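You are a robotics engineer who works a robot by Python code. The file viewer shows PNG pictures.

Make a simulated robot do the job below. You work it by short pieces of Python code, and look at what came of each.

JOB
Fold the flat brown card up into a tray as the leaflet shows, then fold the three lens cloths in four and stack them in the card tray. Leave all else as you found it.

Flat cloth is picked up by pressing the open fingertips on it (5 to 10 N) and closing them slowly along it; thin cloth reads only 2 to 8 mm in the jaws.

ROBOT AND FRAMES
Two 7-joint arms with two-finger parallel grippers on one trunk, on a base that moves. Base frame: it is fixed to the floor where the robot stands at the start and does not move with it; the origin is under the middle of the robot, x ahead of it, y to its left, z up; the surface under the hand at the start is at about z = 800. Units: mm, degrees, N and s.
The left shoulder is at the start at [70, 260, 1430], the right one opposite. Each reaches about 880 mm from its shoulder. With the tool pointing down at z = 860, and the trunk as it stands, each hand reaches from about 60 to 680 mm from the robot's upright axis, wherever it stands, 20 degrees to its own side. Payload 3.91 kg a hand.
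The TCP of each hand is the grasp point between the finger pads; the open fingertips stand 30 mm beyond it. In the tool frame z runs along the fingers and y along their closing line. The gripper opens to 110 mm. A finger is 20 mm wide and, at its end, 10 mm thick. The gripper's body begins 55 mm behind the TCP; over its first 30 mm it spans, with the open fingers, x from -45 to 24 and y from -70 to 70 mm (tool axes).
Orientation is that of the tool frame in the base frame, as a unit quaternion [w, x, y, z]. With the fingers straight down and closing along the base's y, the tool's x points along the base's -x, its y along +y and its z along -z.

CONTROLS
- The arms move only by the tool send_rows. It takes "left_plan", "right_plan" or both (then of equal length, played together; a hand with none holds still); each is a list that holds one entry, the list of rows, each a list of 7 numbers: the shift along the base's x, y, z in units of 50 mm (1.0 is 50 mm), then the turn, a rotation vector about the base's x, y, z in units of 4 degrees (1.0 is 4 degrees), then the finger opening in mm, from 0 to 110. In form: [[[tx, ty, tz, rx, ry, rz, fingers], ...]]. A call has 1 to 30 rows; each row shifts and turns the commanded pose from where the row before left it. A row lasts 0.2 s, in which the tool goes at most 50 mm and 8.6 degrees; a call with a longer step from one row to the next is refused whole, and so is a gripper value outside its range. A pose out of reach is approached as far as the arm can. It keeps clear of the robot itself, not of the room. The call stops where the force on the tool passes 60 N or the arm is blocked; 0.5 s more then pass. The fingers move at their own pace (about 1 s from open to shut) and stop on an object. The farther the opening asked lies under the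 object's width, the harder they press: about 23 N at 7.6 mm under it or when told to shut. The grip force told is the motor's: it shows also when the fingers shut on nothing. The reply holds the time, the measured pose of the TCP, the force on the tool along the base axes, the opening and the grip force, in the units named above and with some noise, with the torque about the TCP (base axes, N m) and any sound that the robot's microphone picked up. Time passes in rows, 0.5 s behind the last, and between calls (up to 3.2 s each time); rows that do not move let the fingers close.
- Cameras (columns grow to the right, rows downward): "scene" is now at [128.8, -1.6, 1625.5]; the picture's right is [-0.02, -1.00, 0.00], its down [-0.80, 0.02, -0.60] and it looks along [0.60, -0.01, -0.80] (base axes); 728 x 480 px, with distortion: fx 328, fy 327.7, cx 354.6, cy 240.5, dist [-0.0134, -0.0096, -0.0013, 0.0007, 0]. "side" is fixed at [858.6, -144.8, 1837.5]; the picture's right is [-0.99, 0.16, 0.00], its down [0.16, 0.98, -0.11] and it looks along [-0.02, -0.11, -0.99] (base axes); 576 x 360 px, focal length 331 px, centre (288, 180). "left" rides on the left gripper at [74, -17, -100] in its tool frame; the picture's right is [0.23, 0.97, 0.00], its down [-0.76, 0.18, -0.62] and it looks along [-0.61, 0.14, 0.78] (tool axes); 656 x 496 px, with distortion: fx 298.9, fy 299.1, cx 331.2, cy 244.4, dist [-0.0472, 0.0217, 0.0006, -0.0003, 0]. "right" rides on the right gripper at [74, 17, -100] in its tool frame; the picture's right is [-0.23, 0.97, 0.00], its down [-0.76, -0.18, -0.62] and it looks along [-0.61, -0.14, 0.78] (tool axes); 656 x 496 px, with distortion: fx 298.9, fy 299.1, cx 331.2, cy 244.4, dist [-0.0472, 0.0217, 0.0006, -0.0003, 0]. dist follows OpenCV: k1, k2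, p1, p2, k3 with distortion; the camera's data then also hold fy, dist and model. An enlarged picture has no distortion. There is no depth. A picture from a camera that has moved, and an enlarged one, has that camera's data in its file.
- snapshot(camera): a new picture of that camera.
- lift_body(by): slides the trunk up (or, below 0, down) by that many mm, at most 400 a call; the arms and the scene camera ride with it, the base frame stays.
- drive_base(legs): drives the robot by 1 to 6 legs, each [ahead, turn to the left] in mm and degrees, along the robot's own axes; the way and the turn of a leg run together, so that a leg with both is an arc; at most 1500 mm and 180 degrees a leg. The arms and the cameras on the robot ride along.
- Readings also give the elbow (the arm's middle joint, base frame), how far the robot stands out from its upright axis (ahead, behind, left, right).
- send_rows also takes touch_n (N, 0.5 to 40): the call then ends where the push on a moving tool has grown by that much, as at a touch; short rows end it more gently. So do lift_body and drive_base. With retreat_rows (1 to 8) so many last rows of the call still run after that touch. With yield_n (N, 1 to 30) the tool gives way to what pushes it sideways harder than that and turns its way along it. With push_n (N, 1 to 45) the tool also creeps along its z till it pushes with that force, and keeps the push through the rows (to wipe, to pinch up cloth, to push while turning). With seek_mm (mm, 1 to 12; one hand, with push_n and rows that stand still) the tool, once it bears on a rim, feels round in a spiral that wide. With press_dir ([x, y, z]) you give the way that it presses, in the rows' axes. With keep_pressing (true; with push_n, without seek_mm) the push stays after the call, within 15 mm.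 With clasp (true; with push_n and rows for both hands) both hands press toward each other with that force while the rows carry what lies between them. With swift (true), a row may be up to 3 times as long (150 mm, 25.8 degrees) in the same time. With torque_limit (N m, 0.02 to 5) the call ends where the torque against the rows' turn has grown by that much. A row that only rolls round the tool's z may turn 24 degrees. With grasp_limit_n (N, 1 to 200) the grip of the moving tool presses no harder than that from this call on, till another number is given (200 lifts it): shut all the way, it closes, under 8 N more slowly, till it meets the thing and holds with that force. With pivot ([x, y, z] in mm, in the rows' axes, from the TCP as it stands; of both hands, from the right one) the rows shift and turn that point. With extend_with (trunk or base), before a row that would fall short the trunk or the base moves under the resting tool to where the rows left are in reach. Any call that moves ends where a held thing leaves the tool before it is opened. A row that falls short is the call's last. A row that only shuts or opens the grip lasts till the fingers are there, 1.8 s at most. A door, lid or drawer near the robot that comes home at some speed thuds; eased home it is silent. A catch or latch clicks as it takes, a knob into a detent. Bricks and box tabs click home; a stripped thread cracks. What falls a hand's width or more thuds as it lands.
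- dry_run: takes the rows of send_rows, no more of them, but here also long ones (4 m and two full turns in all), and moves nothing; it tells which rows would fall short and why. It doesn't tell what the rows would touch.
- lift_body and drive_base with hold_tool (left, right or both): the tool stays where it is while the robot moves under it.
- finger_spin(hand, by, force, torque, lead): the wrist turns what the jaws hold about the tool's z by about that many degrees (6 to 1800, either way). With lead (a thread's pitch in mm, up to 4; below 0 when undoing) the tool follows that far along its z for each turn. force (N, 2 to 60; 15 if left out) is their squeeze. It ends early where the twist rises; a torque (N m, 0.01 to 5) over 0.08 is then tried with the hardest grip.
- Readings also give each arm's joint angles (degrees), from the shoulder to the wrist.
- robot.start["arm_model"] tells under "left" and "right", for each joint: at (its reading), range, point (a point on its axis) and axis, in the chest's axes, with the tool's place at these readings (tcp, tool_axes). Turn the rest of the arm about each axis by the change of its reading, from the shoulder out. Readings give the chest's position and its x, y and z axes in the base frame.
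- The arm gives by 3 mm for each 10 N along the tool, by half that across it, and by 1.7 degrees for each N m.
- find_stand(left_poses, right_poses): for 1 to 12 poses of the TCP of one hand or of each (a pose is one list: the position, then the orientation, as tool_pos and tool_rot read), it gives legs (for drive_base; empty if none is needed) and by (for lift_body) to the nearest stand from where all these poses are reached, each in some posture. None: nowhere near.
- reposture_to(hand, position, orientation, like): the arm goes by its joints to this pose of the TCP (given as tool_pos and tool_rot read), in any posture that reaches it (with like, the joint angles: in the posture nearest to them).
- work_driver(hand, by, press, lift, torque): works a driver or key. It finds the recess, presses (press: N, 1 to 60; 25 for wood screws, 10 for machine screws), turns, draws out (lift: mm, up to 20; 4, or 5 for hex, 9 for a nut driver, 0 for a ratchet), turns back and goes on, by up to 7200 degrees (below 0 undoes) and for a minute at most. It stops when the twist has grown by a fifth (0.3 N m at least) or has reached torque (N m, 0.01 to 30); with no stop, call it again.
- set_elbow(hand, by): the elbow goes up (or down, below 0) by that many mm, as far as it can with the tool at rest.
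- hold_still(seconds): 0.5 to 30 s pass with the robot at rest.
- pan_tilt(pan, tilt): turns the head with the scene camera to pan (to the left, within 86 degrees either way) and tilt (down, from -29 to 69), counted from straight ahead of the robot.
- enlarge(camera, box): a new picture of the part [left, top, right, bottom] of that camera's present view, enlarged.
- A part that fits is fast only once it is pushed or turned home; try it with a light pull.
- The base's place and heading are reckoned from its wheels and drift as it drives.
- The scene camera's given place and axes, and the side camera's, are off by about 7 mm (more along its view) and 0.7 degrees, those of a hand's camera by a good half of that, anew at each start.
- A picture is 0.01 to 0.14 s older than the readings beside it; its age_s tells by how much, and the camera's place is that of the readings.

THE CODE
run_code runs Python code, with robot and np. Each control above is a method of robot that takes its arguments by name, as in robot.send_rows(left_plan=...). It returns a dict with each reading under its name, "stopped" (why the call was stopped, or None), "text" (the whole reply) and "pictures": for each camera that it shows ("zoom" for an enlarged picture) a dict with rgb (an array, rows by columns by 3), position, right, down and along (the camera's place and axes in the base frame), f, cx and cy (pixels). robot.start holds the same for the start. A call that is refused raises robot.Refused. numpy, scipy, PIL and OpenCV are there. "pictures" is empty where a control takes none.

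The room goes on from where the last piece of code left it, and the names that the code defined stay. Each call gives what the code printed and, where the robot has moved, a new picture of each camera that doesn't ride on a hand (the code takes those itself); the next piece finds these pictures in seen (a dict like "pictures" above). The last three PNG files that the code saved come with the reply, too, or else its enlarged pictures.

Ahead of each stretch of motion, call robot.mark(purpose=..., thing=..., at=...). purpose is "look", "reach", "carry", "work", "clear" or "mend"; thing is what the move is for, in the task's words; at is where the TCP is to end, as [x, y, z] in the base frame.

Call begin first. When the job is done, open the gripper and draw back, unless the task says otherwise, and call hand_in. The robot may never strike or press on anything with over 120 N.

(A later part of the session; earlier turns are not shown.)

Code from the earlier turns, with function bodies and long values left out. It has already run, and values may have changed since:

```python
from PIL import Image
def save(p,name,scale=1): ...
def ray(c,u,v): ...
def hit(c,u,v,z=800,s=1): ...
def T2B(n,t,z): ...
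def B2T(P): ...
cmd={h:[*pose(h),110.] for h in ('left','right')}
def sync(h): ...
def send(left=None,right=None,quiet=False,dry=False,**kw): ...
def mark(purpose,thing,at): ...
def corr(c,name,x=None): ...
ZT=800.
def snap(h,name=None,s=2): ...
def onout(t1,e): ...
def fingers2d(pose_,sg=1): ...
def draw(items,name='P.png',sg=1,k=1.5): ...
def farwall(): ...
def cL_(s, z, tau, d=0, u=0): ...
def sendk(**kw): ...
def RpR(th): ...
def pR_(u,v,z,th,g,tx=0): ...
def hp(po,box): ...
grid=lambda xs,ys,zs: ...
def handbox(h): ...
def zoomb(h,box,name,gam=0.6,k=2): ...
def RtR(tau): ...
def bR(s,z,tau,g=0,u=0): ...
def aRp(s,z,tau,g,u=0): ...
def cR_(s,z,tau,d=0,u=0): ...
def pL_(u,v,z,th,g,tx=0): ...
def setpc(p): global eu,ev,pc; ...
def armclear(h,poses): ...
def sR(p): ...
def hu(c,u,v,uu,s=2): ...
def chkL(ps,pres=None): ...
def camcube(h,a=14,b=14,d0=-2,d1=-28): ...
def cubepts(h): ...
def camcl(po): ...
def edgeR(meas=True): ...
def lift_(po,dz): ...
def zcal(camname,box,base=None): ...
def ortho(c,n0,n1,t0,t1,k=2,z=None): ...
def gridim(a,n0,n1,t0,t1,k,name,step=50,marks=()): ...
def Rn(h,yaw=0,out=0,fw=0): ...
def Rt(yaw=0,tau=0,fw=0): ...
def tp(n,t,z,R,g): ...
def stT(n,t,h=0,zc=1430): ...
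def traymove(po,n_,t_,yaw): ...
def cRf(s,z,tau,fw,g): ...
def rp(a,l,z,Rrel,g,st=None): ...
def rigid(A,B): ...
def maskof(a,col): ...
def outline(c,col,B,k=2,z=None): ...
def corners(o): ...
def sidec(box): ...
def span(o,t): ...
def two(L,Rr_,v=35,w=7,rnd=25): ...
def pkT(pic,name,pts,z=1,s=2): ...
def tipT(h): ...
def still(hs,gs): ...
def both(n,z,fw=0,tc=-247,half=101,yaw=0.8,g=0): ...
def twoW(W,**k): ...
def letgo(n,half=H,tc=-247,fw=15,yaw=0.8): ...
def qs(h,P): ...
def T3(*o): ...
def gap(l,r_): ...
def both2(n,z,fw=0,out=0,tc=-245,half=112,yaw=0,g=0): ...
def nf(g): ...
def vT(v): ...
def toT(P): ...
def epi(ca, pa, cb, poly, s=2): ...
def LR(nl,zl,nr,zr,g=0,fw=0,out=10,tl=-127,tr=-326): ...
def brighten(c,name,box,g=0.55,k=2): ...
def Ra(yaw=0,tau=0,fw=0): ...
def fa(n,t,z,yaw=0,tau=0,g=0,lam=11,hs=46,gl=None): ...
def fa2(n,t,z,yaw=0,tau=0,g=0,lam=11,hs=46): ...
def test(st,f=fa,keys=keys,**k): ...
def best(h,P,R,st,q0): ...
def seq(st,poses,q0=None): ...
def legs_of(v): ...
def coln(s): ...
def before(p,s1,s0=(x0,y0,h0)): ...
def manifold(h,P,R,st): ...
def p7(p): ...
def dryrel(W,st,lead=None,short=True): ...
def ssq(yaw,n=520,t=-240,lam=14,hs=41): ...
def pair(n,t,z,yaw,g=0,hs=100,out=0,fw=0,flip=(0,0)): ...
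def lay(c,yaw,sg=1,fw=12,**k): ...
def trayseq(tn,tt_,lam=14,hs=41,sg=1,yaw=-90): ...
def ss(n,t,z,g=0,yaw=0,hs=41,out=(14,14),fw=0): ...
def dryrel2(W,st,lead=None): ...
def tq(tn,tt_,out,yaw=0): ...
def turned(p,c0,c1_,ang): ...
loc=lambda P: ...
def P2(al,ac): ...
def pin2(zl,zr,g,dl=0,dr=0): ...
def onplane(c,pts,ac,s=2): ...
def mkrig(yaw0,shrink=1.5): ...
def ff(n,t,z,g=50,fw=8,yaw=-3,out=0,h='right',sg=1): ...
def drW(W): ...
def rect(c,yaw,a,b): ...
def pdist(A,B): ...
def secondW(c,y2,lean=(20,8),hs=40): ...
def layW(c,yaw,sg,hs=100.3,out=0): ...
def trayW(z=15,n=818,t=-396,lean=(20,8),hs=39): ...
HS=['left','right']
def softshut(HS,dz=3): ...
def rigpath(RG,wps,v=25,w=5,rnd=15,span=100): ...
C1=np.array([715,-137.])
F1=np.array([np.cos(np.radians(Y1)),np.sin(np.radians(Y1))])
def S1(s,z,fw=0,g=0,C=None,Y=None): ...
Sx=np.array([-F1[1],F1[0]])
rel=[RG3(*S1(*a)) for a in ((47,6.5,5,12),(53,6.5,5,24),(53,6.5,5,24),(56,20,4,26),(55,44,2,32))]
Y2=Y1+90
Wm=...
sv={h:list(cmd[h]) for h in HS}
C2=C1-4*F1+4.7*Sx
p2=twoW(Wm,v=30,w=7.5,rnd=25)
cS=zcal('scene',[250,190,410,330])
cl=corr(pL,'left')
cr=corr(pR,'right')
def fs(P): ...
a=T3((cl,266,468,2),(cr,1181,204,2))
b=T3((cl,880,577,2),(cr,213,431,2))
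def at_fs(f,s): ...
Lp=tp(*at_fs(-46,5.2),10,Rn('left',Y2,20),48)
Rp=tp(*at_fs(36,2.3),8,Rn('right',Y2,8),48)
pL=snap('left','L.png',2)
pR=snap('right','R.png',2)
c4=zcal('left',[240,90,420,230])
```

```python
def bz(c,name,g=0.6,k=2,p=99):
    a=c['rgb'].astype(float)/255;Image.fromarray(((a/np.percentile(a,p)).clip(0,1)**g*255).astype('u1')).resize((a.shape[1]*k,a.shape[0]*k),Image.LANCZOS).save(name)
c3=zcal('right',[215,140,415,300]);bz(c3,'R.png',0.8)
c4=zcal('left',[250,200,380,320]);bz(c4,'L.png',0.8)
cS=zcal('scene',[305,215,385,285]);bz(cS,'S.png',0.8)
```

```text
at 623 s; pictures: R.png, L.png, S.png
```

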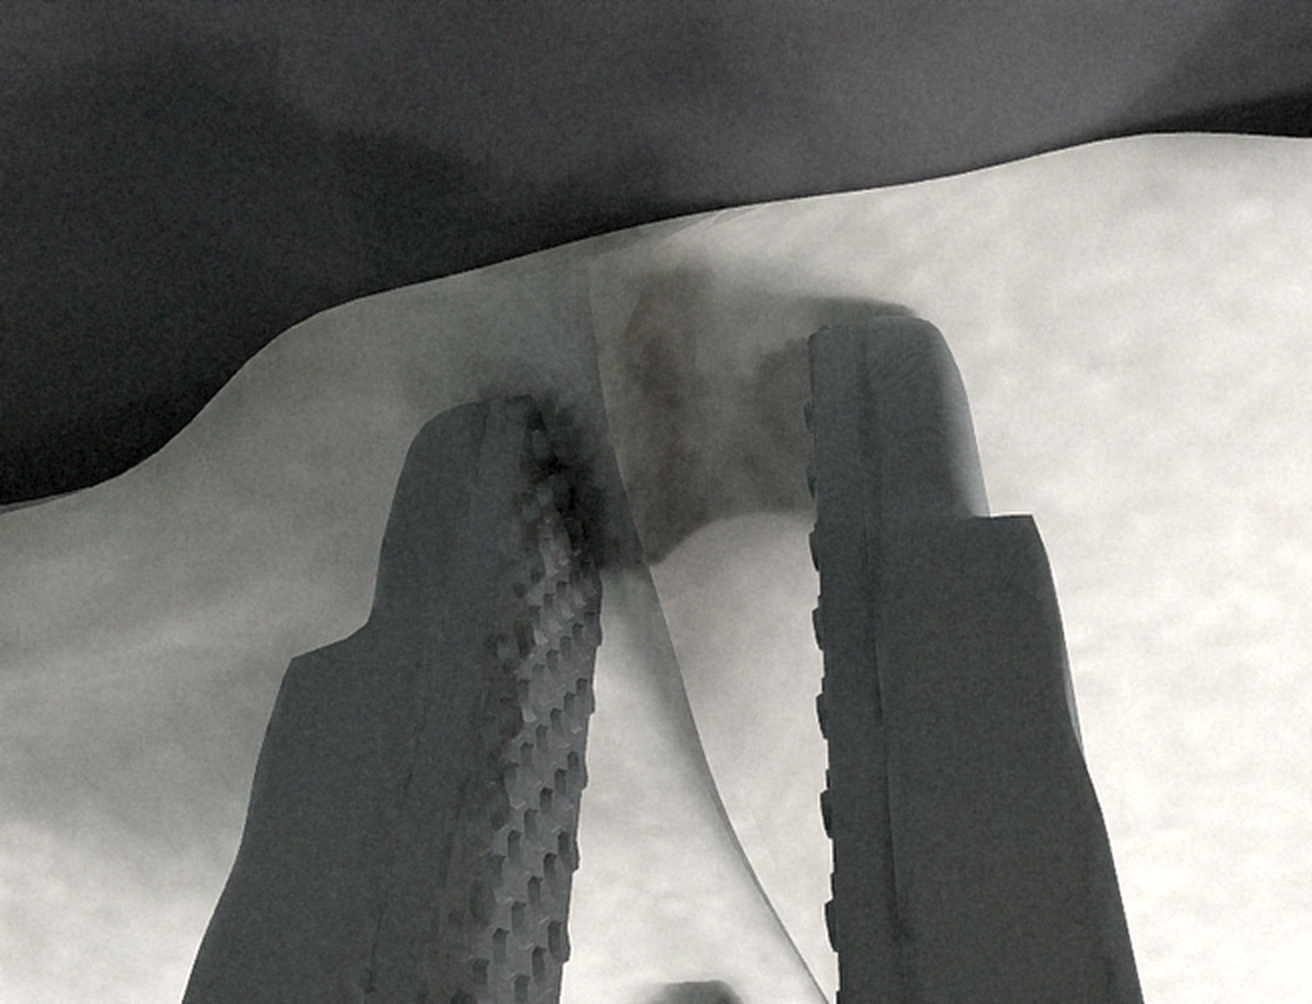

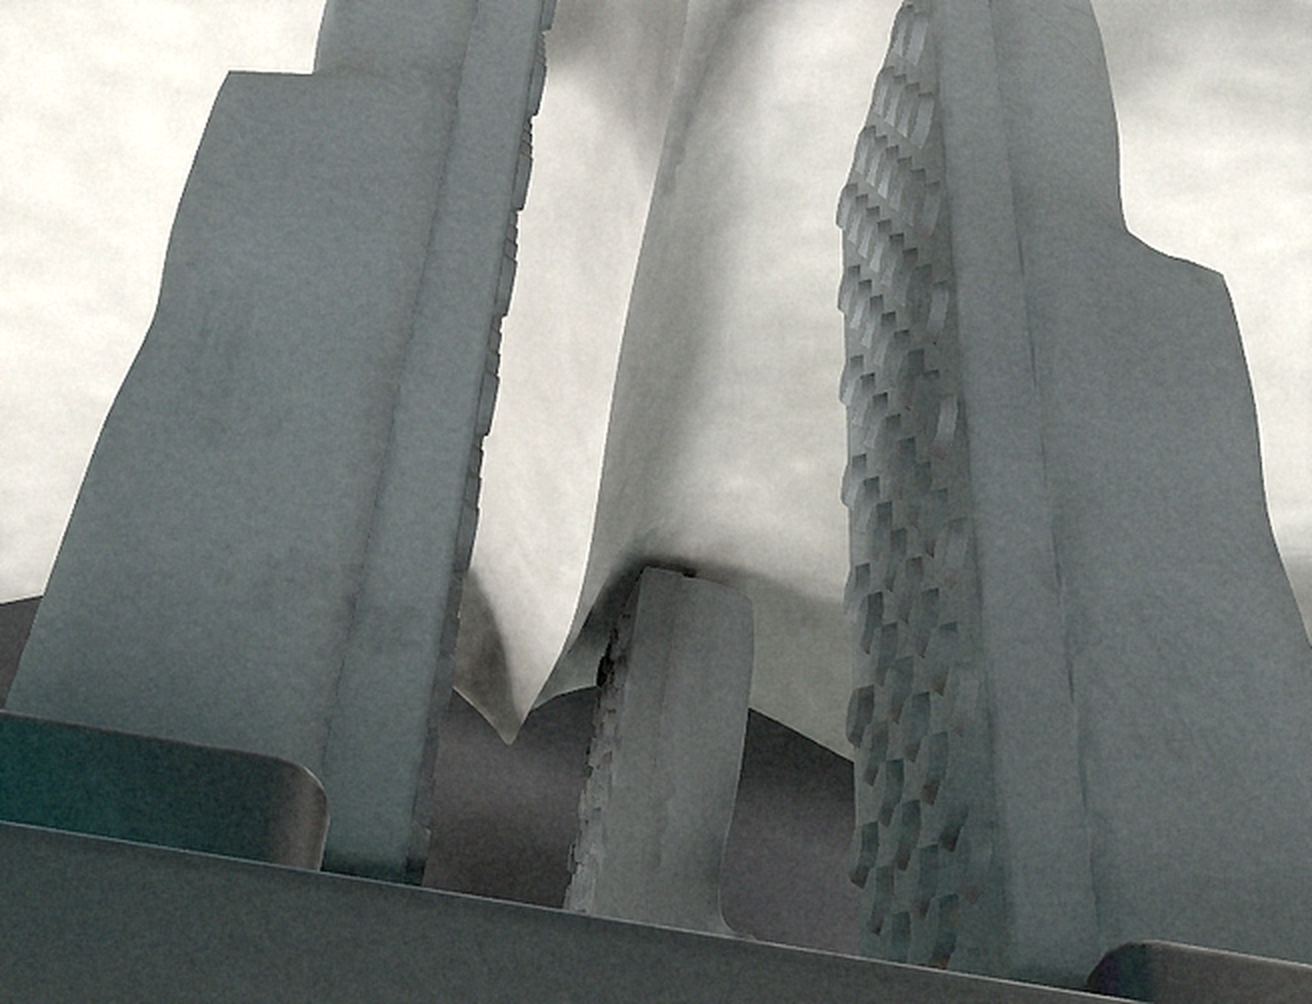

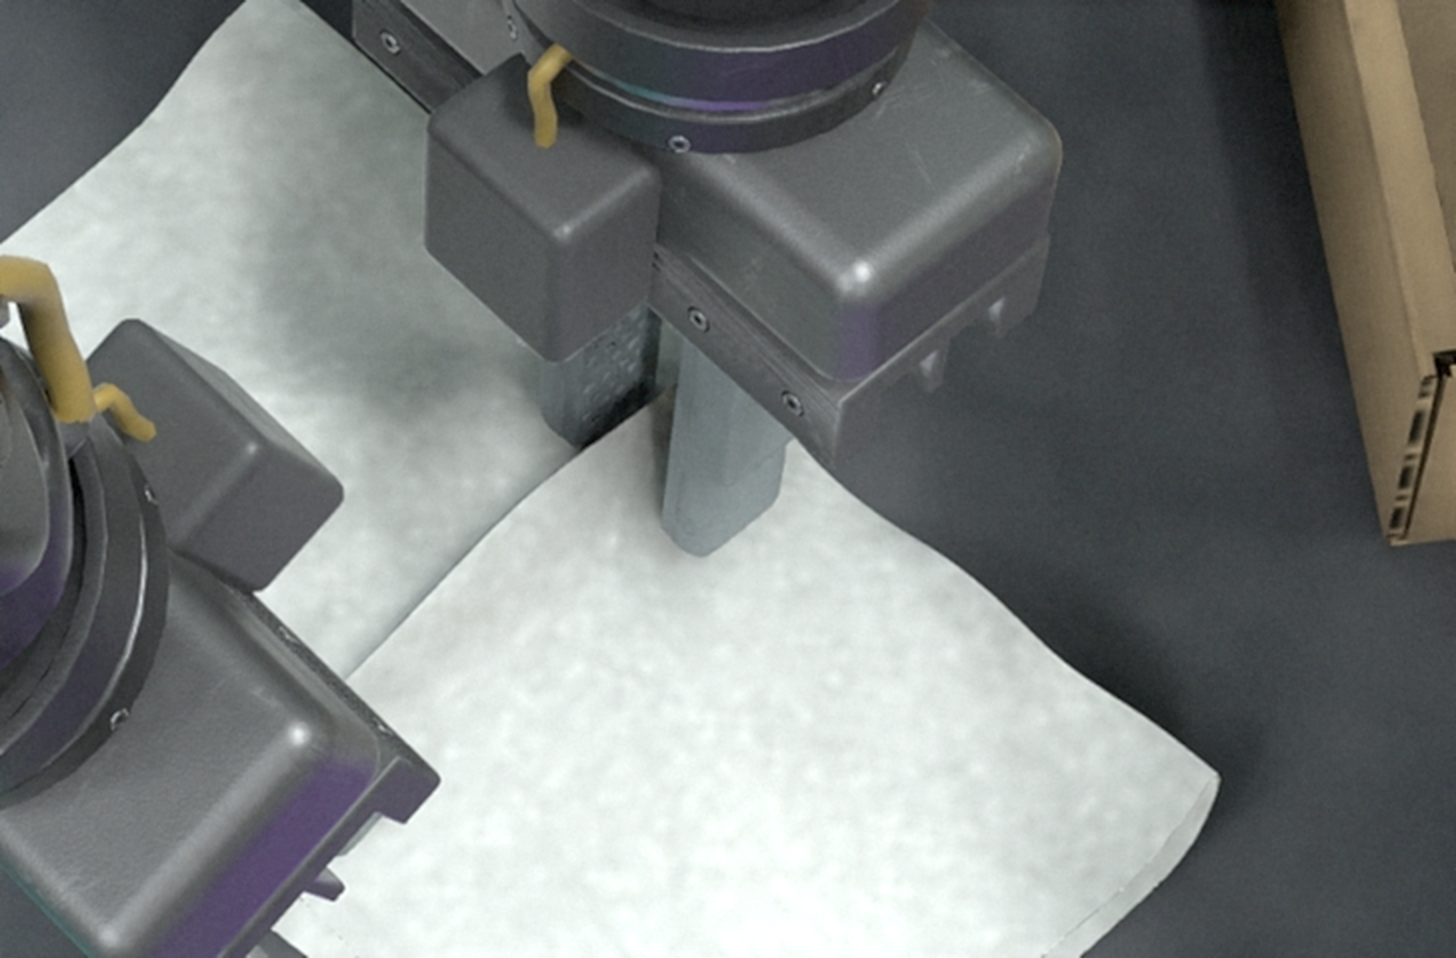

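```python
def fsz(P): P=B2T(P);return fs(P)+[round(float(P[2]-ZT),1)]
def rayf(c,u,v,f_,s=2):
    o,d=ray(c,u/s,v/s);n_=T2B(*F1,0)-T2B(0,0,0);k=(f_-(o-T2B(*C1,0))@n_)/(d@n_);return fsz(o+k*d)
print('left cam peak',[rayf(c4,511,742,f_) for f_ in (26,36,46,56,62)])
print('left cam, inner foot of right finger',rayf(c4,650,568,26))
for uv in ((590,262),(640,540),(700,750),(760,900)):
    print('right cam ridge',uv,[fsz(hit(c3,*uv,ZT+z,2)) for z in (2,8,14,20)])
print('right cam edge',[fsz(hit(c3,*uv,ZT+2,2)) for uv in ((330,310),(590,238),(720,210),(950,172),(1150,132))])
print('right cam finger feet',[fsz(hit(c3,*uv,ZT+2,2)) for uv in ((520,397),(815,330))])
for uv in ((665,395),(580,450),(450,565)):
    print('scene ridge',uv,[fsz(hit(cS,*uv,ZT+z,2)) for z in (2,8,14,20)])
print(fsz(T2B(*tipT('right')[:2],ZT)),fsz(T2B(*tipT('left')[:2],ZT)))
```

```text
left cam peak [[26.0, 3.6, 20.8], [36.0, 4.3, 16.7], [46.0, 4.9, 12.5], [56.0, 5.6, 8.3], [62.0, 6.0, 5.8]]
left cam, inner foot of right finger [26.0, 12.9, 3.5]
right cam ridge (590, 262) [[54.3, 4.5, 2.0], [58.2, 3.1, 8.0], [62.1, 1.7, 14.0], [65.9, 0.3, 20.0]]
right cam ridge (640, 540) [[27.0, 8.6, 2.0], [32.3, 7.0, 8.0], [37.6, 5.4, 14.0], [42.9, 3.8, 20.0]]
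right cam ridge (700, 750) [[-0.3, 10.5, 2.0], [6.4, 8.8, 8.0], [13.2, 7.1, 14.0], [19.9, 5.4, 20.0]]
right cam ridge (760, 900) [[-24.9, 10.6, 2.0], [-16.9, 8.9, 8.0], [-8.8, 7.2, 14.0], [-0.8, 5.5, 20.0]]
right cam edge [[55.2, 24.3, 2.0], [56.3, 3.9, 2.0], [56.2, -5.7, 2.0], [55.1, -22.2, 2.0], [54.8, -36.2, 2.0]]
right cam finger feet [[43.9, 13.4, 2.0], [44.2, -10.1, 2.0]]
scene ridge (665, 395) [[44.8, 9.2, 2.0], [42.8, 6.8, 8.0], [40.7, 4.3, 14.0], [38.7, 1.8, 20.0]]
scene ridge (580, 450) [[26.7, 11.9, 2.0], [24.8, 9.4, 8.0], [22.9, 6.9, 14.0], [21.1, 4.5, 20.0]]
scene ridge (450, 565) [[-4.6, 11.6, 2.0], [-6.2, 9.1, 8.0], [-7.8, 6.6, 14.0], [-9.4, 4.1, 20.0]]
[35.4, 1.9, 0.0] [-46.0, 4.4, 0.0]
at 623 s; pictures: none, as the robot has not moved
```

```python
r=softshut(HS)
for h in HS: sync(h);cmd[h][2]=0.
print(tipT('left'),tipT('right'))
pL=snap('left','L.png',2);pR=snap('right','R.png',2)
```

```text
t 627.8 stopped: None
  left [690.7  52.5 833.9] z [0.248, -0.239, -0.939] F [0.0, -0.7, 0.3] M [0.03, -0.04, 0.01] w 5.9 g 3.3 q [60.9, 28.3, -104.9, 107.5, -46.3, -41.4, 107.7] el [637.0, 351.0, 1158.0]
  right [758.2 -17.1 833.8] z [-0.104, 0.095, -0.99] F [-0.2, 0.3, 1.9] M [0.05, -0.01, 0.01] w 2.3 g 3.0 q [75.2, -10.9, -122.8, 60.5, -52.9, 8.1, 31.2] el [699.0, -223.0, 1225.0]
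  > left joints allow a turn about the tool's z of: [300.0, -70.0]
  > right joints allow a turn about the tool's z of: [180.0, -220.0]
  > stops so far: 6, the hardest at 78 N
[693.  -96.    5.7] [ 736.8 -165.8    4.1]
at 628 s; pictures: scene, side, L.png, R.png
```

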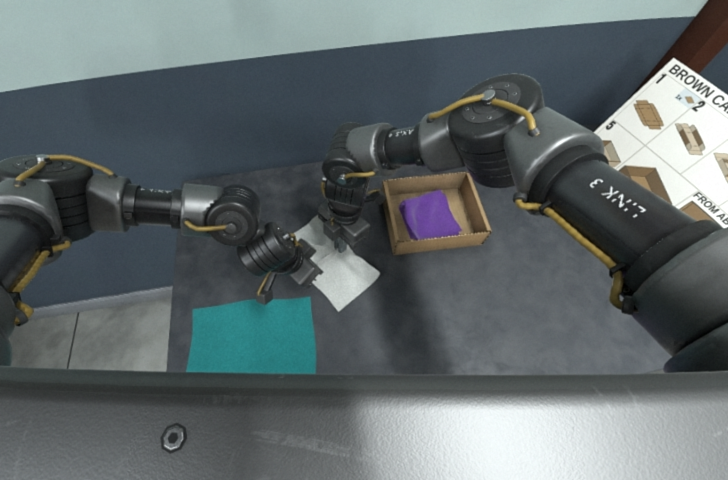

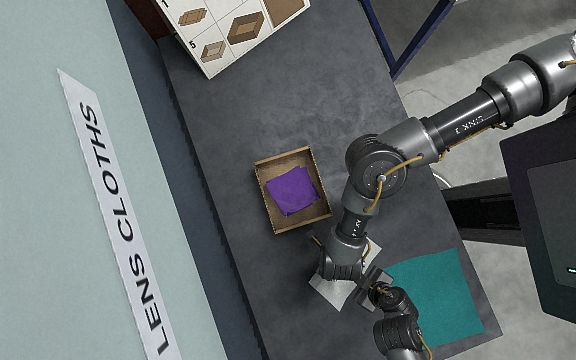

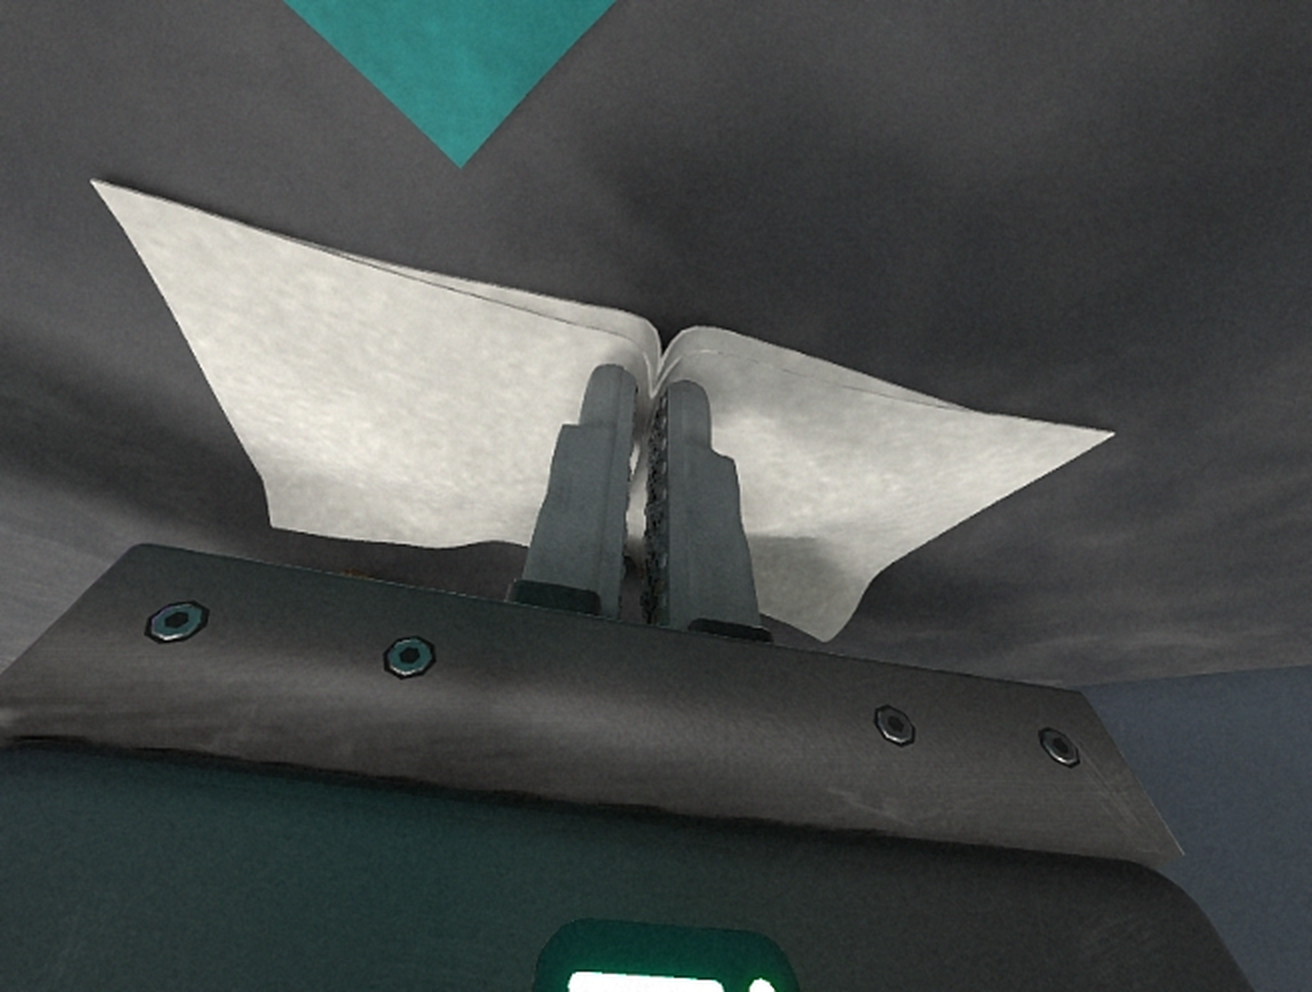

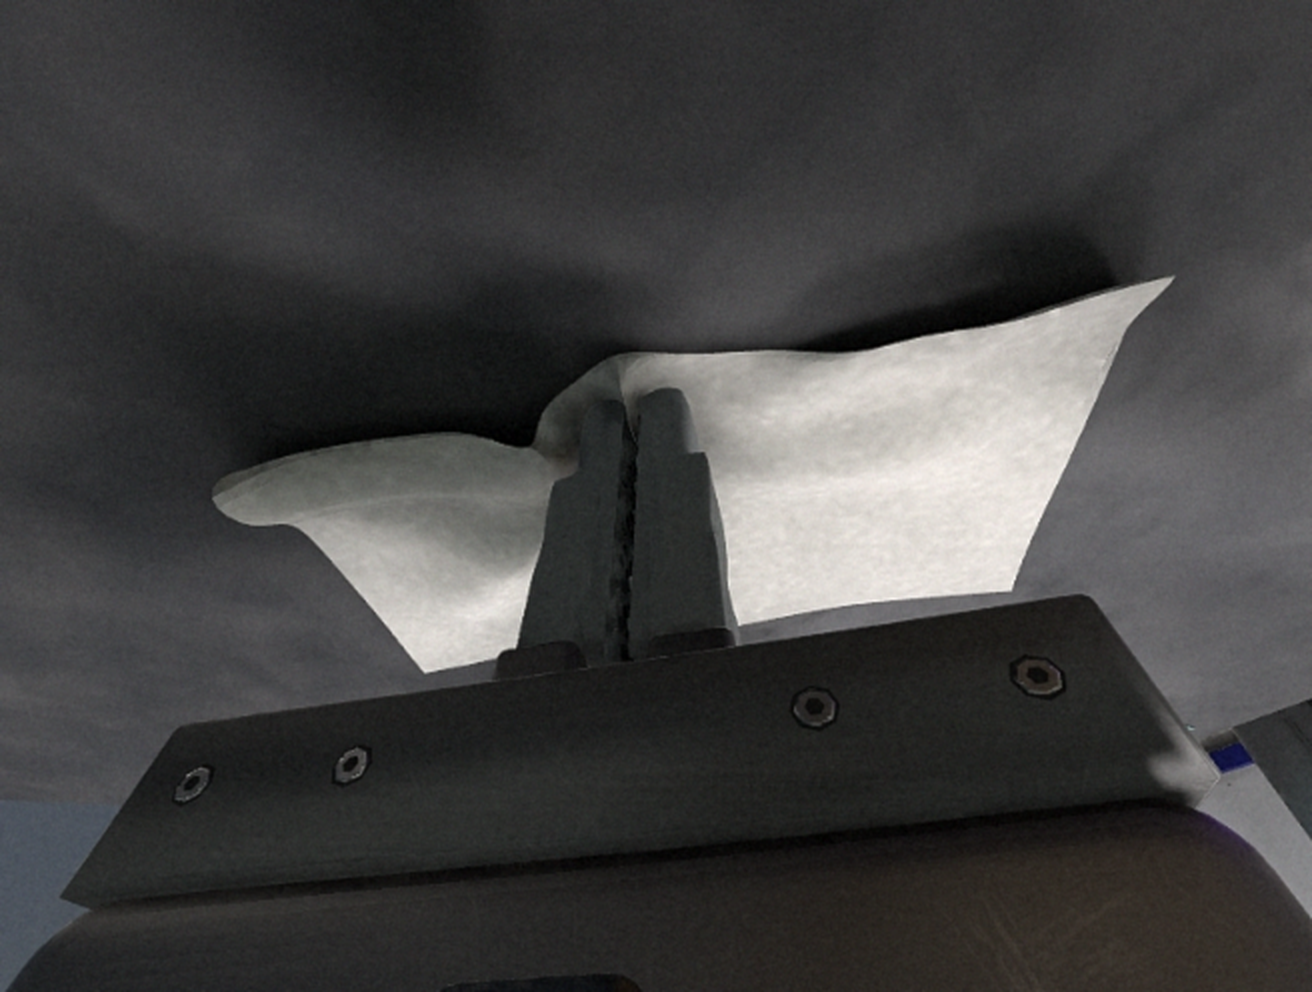

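```python
RG4=mkrig(Y2,1.0)
c0=(tipT('left')+tipT('right'))/2
wps=[(*c0,Y2,0,0),(c0[0],c0[1],135,Y2,0,0)]
pl_,pp=rigpath(RG4,wps,v=16,w=5.5,rnd=20);print(len(pp))
send(**pl_,dry=True)
mark('work','white lens cloth: fold in four',pl_['right'][-1][0])
r=send(**pl_)
print(tipT('left'),tipT('right'))
pL=snap('left','L.png',2);pR=snap('right','R.png',2)
cS=zcal('scene',[270,180,390,290]);bz(cS,'S.png',0.8,1)
```

```text
rig centre [ 714.9 -130.9    4.9] span 82.4
10
every row is in reach
t 630.4 stopped: None
  left [690.5  52.1 963.7] z [0.248, -0.239, -0.939] F [-0.2, -0.3, -0.1] M [0.04, -0.03, 0.01] w 5.7 g 4.4 q [77.1, 27.1, -100.7, 125.4, -68.6, -34.4, 136.9] el [678.0, 344.0, 1250.0]
  right [758.2 -16.3 963.4] z [-0.104, 0.095, -0.99] F [-0.1, -0.5, 0.9] M [0.07, -0.03, 0.01] w 2.1 g 2.7 q [89.4, -6.0, -113.5, 78.7, -61.6, 10.1, 41.0] el [723.0, -253.0, 1317.0]
  > left joints allow a turn about the tool's z of: [310.0, -30.0]
  > right joints allow a turn about the tool's z of: [140.0, -230.0]
  > stops so far: 6, the hardest at 78 N
[692.7 -96.3 135.5] [ 737.  -165.   133.7]
at 631 s; pictures: scene, side, L.png, R.png, S.png
```

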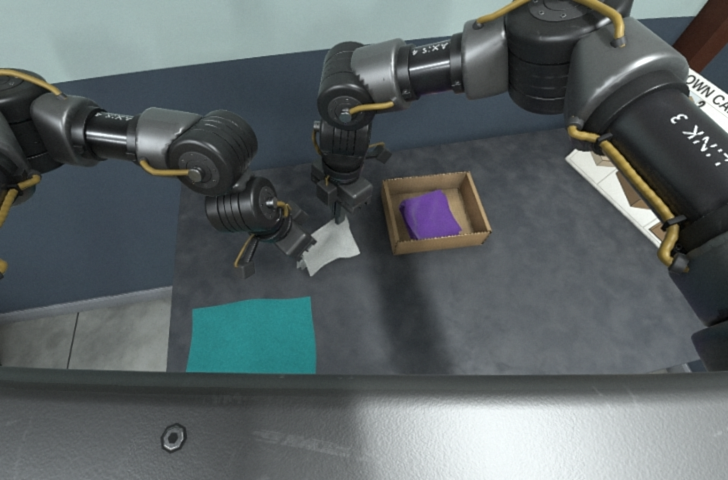

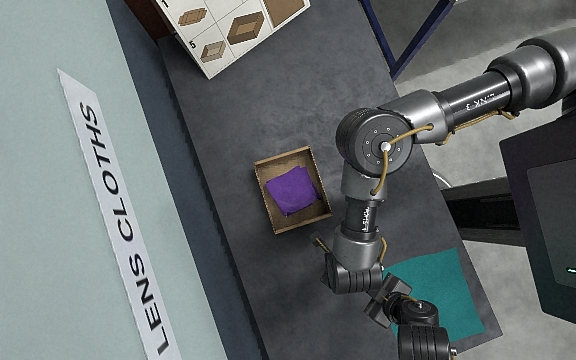

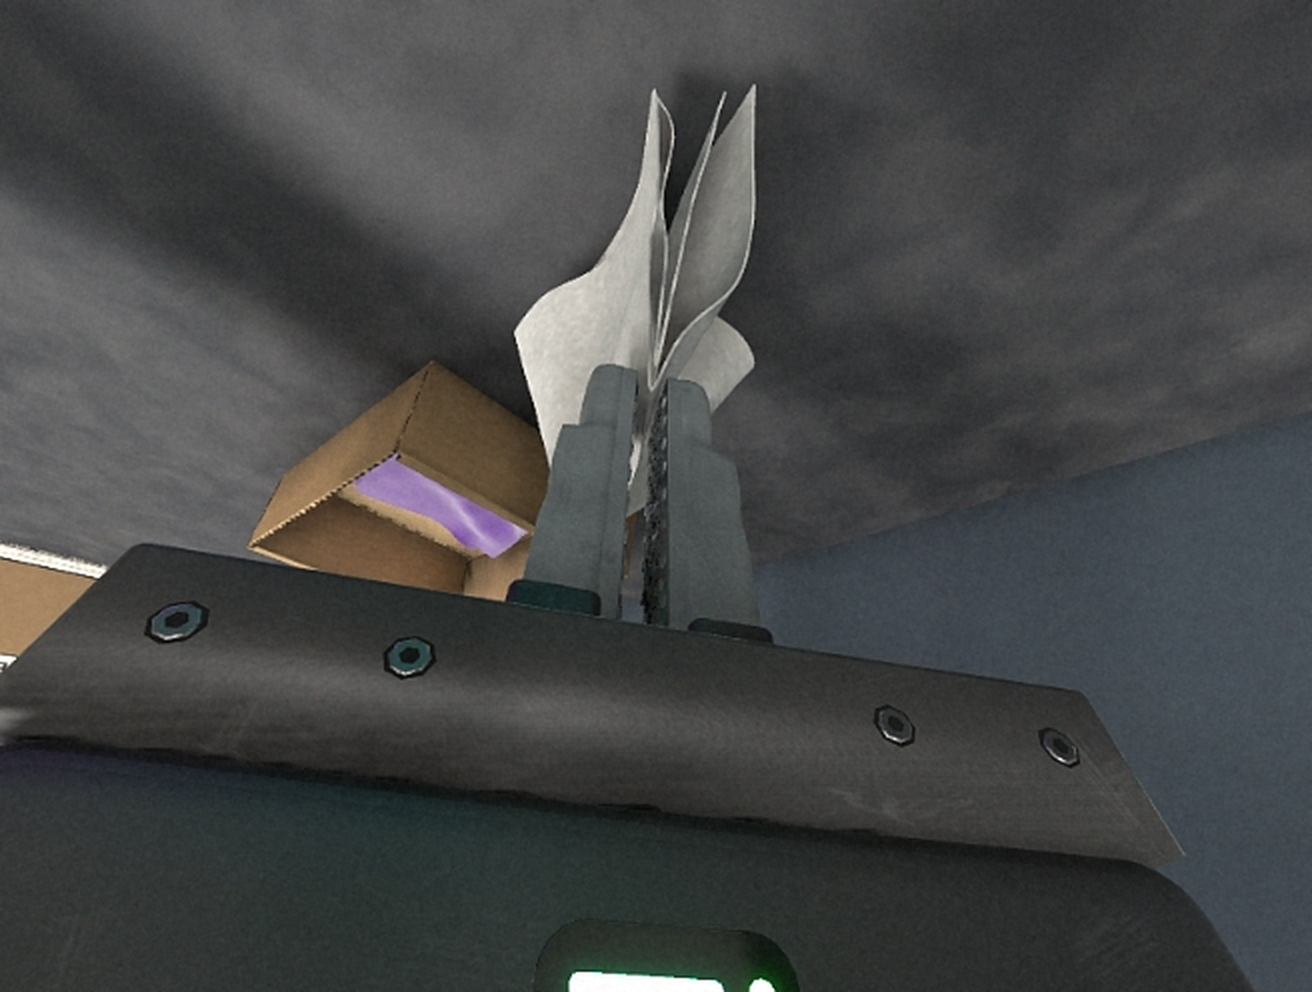

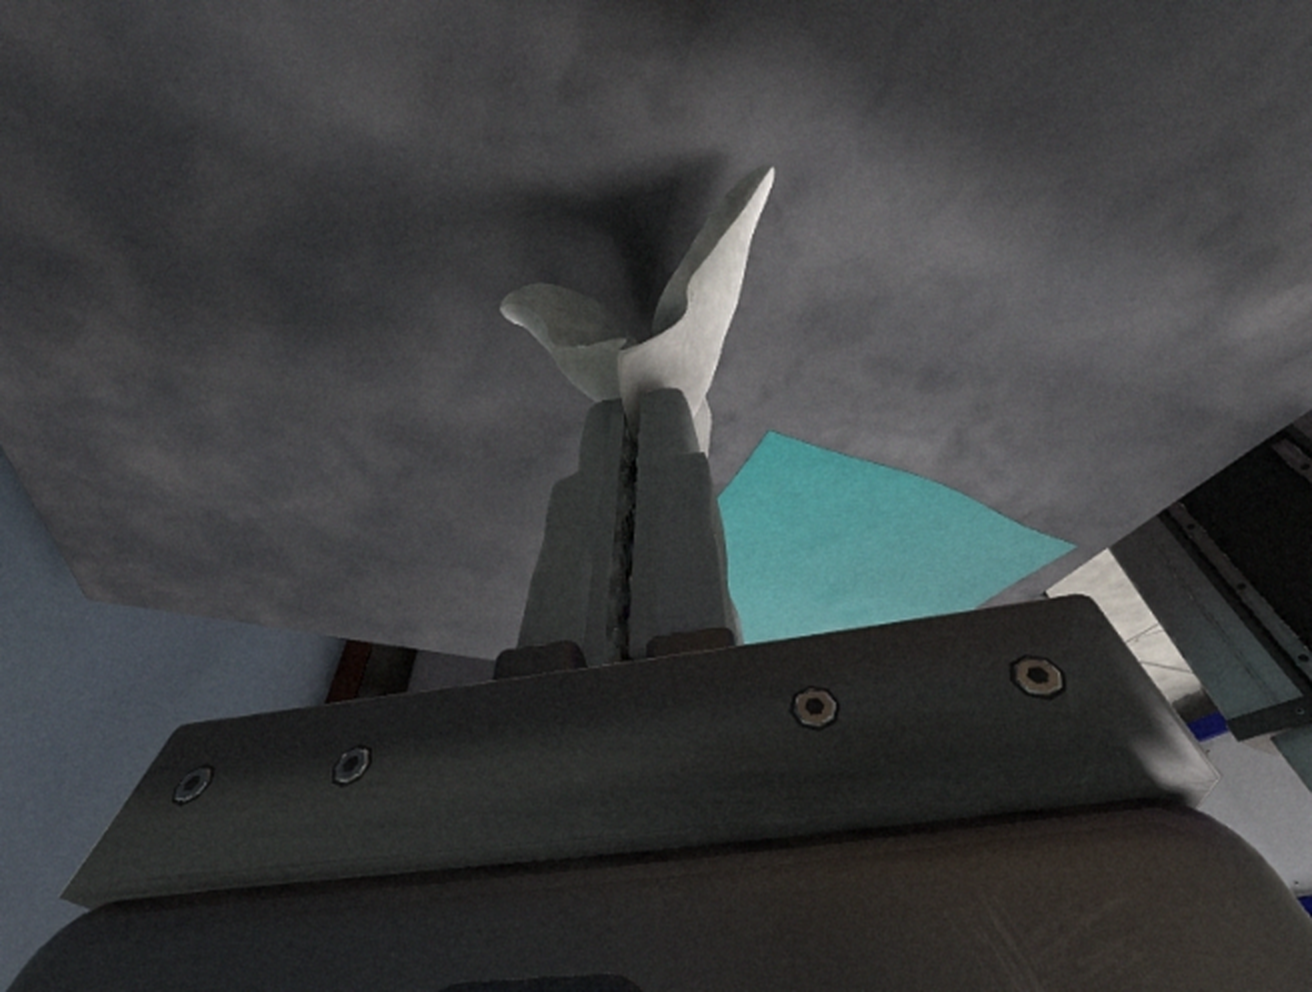

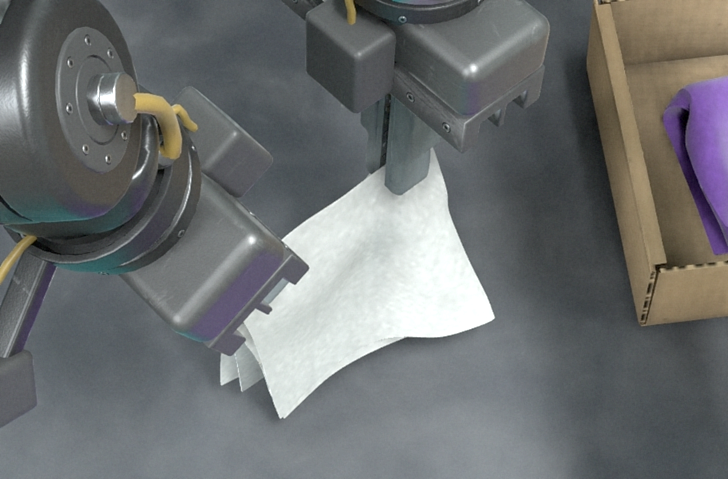

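```python
cl=corr(pL,'left');cr=corr(pR,'right')
def fsT(a): return fs(a[0])+[a[0][2]],a[1]
print('near crease end',fsT(T3((cl,515,332,2),(cr,773,167,2),(cS,494,319,1))))
print('far crease end',fsT(T3((cl,753,362,2),(cr,500,308,2))))
print('near loose',fsT(T3((cl,654,90,2),(cS,283,418,1))),'far inner',fsT(T3((cl,725,93,2),(cS,241,392,1))),'far outer',fsT(T3((cl,755,85,2),(cS,221,385,1))))
c3=zcal('right',[235,70,405,220]);bz(c3,'R.png',0.7)
```

```text
near crease end ([50.0, -49.3, 27.6], [1.5, 0.9, 1.1])
far crease end ([27.2, 59.4, 36.6], [0.3, 0.3])
near loose ([-61.4, -7.0, 12.1], [1.0, 1.0]) far inner ([-69.4, 15.6, 20.1], [0.2, 0.2]) far outer ([-75.2, 23.7, 24.2], [0.3, 0.3])
at 631 s; pictures: R.png
```

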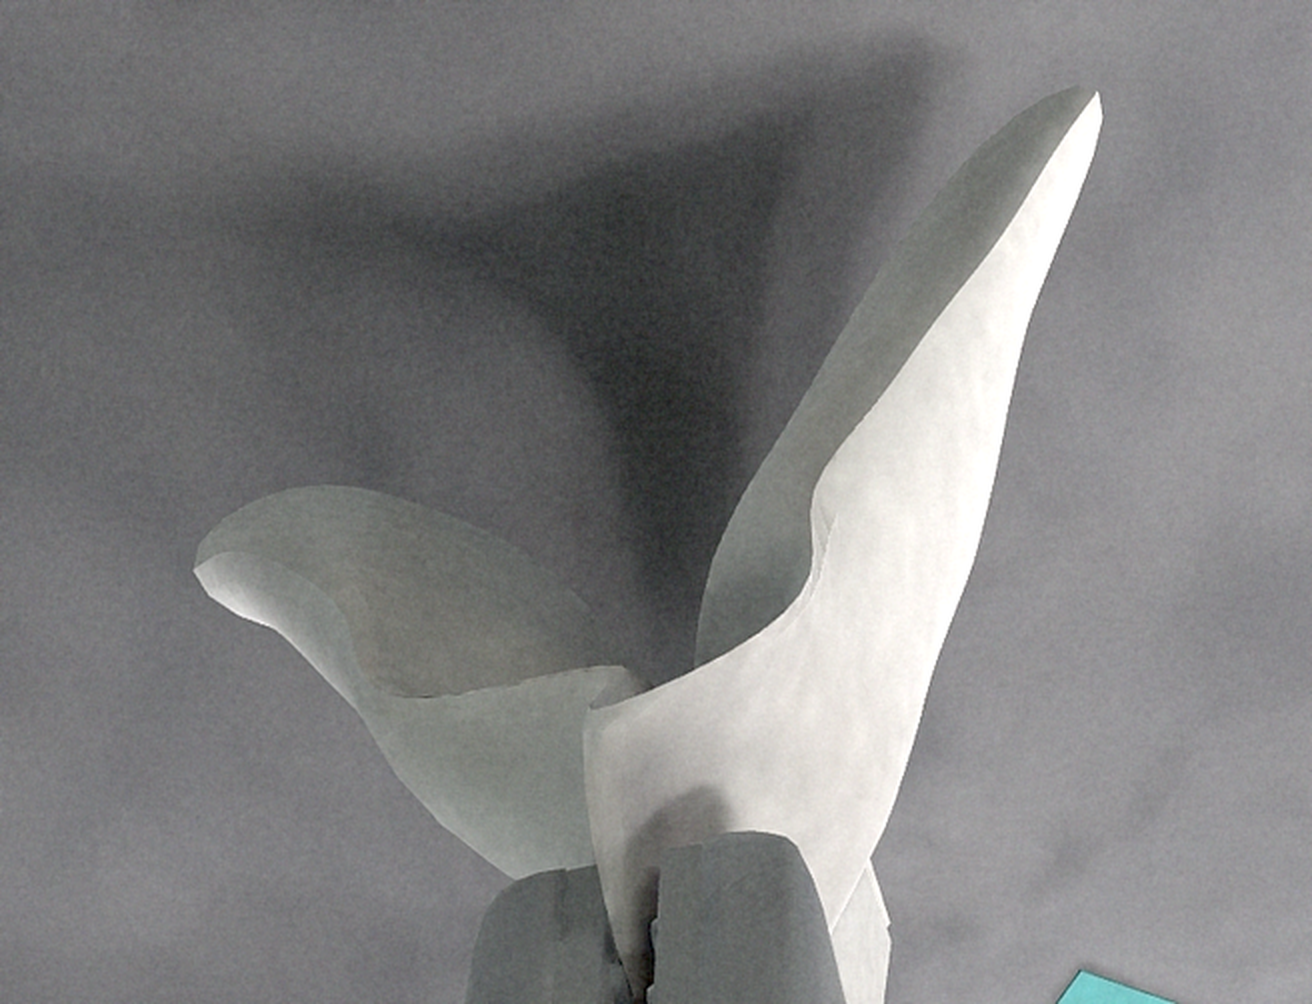

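```python
cw=(*c0[:2],135,Y2,0,0)
def trayP(tc=-402,nE=824,zE=21,nw=692,fwE=-8):
    A=[(nw-48,tc+6,146,-2,0,0)]+[(nw+d,tc,z,-3,fw,0) for d,z,fw in ((0,141,0),(30,135,0),(58,114,0),(76,86,-1),(88,58,-2),(108,34,-5))]+[(nE,tc,zE,-3,fwE,0)]
    B=[(nE+d,tc,z,-3,fwE,g) for d,z,g in ((3,zE,13),(9,zE,24),(9,zE,24),(11,zE+14,24),(10,zE+38,26),(4,88,30))]
    return A,B
for tc,nE,fwE in ((-402,824,-8),(-400,822,-8),(-400,822,-11),(-398,820,-8)):
    A,B=trayP(tc,nE,21,692,fwE)
    wps=[cw,(668,-200,150,22,0,0),(622,-310,152,6,0,0)]+A+B
    print(tc,nE,fwE,drW([RG4(*p) for p in wps[1:]]))
```

```text
-402 824 -8 every row is in reach
-400 822 -8 every row is in reach
-400 822 -11 every row is in reach
-398 820 -8 every row is in reach
at 631 s; pictures: scene, side
```

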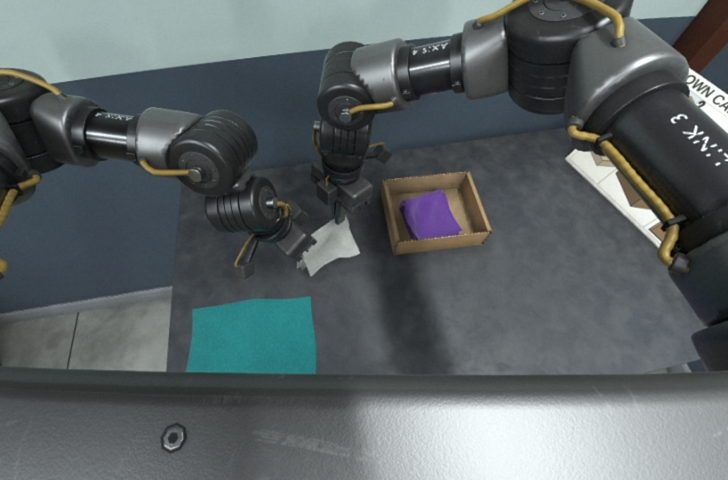

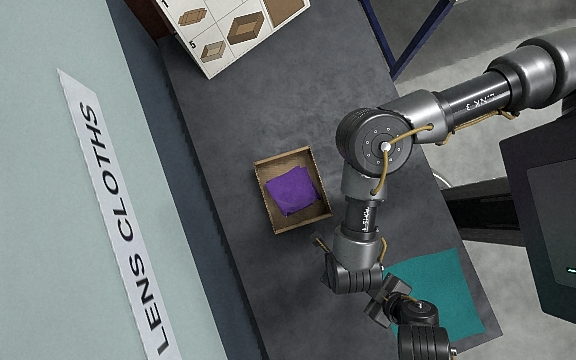

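```python
A,B=trayP(-402,824,21,692,-8)
wps=[cw,(668,-200,150,22,0,0),(622,-310,152,6,0,0)]+A[:6]
pl_,pp=rigpath(RG4,wps,v=22,w=5,rnd=18);print(len(pp))
send(**pl_,dry=True)
mark('carry','white lens cloth',RG4(*A[-1])[1][0])
r=send(**pl_)
print(tipT('left'),tipT('right'))
pL=snap('left','L.png',2);pR=snap('right','R.png',2)
cS=zcal('scene',[370,150,510,270]);bz(cS,'S.png',0.8,2)
```

```text
25
every row is in reach
t 637.1 stopped: None
  left [ 839. -187.  887.] z [0.081, -0.336, -0.938] F [-0.1, -0.5, 0.2] M [0.06, -0.02, 0.02] w 5.5 g 3.4 q [72.8, -14.2, -106.8, 45.3, -50.2, 2.2, 68.3] el [684.0, 77.0, 1221.0]
  right [ 848.6 -281.5  886.3] z [0.013, 0.144, -0.99] F [-0.2, -0.2, 1.2] M [0.01, -0.02, 0.02] w 2.1 g 2.9 q [80.8, 26.2, -114.7, 76.8, -53.2, 2.7, 44.5] el [699.0, -463.0, 1267.0]
  > left joints allow a turn about the tool's z of: [270.0, -160.0]
  > right joints allow a turn about the tool's z of: [140.0, -230.0]
  > stops so far: 6, the hardest at 78 N
[ 784.6 -362.3   58.9] [ 775.9 -442.2   56.6]
at 637 s; pictures: scene, side, L.png, R.png, S.png
```

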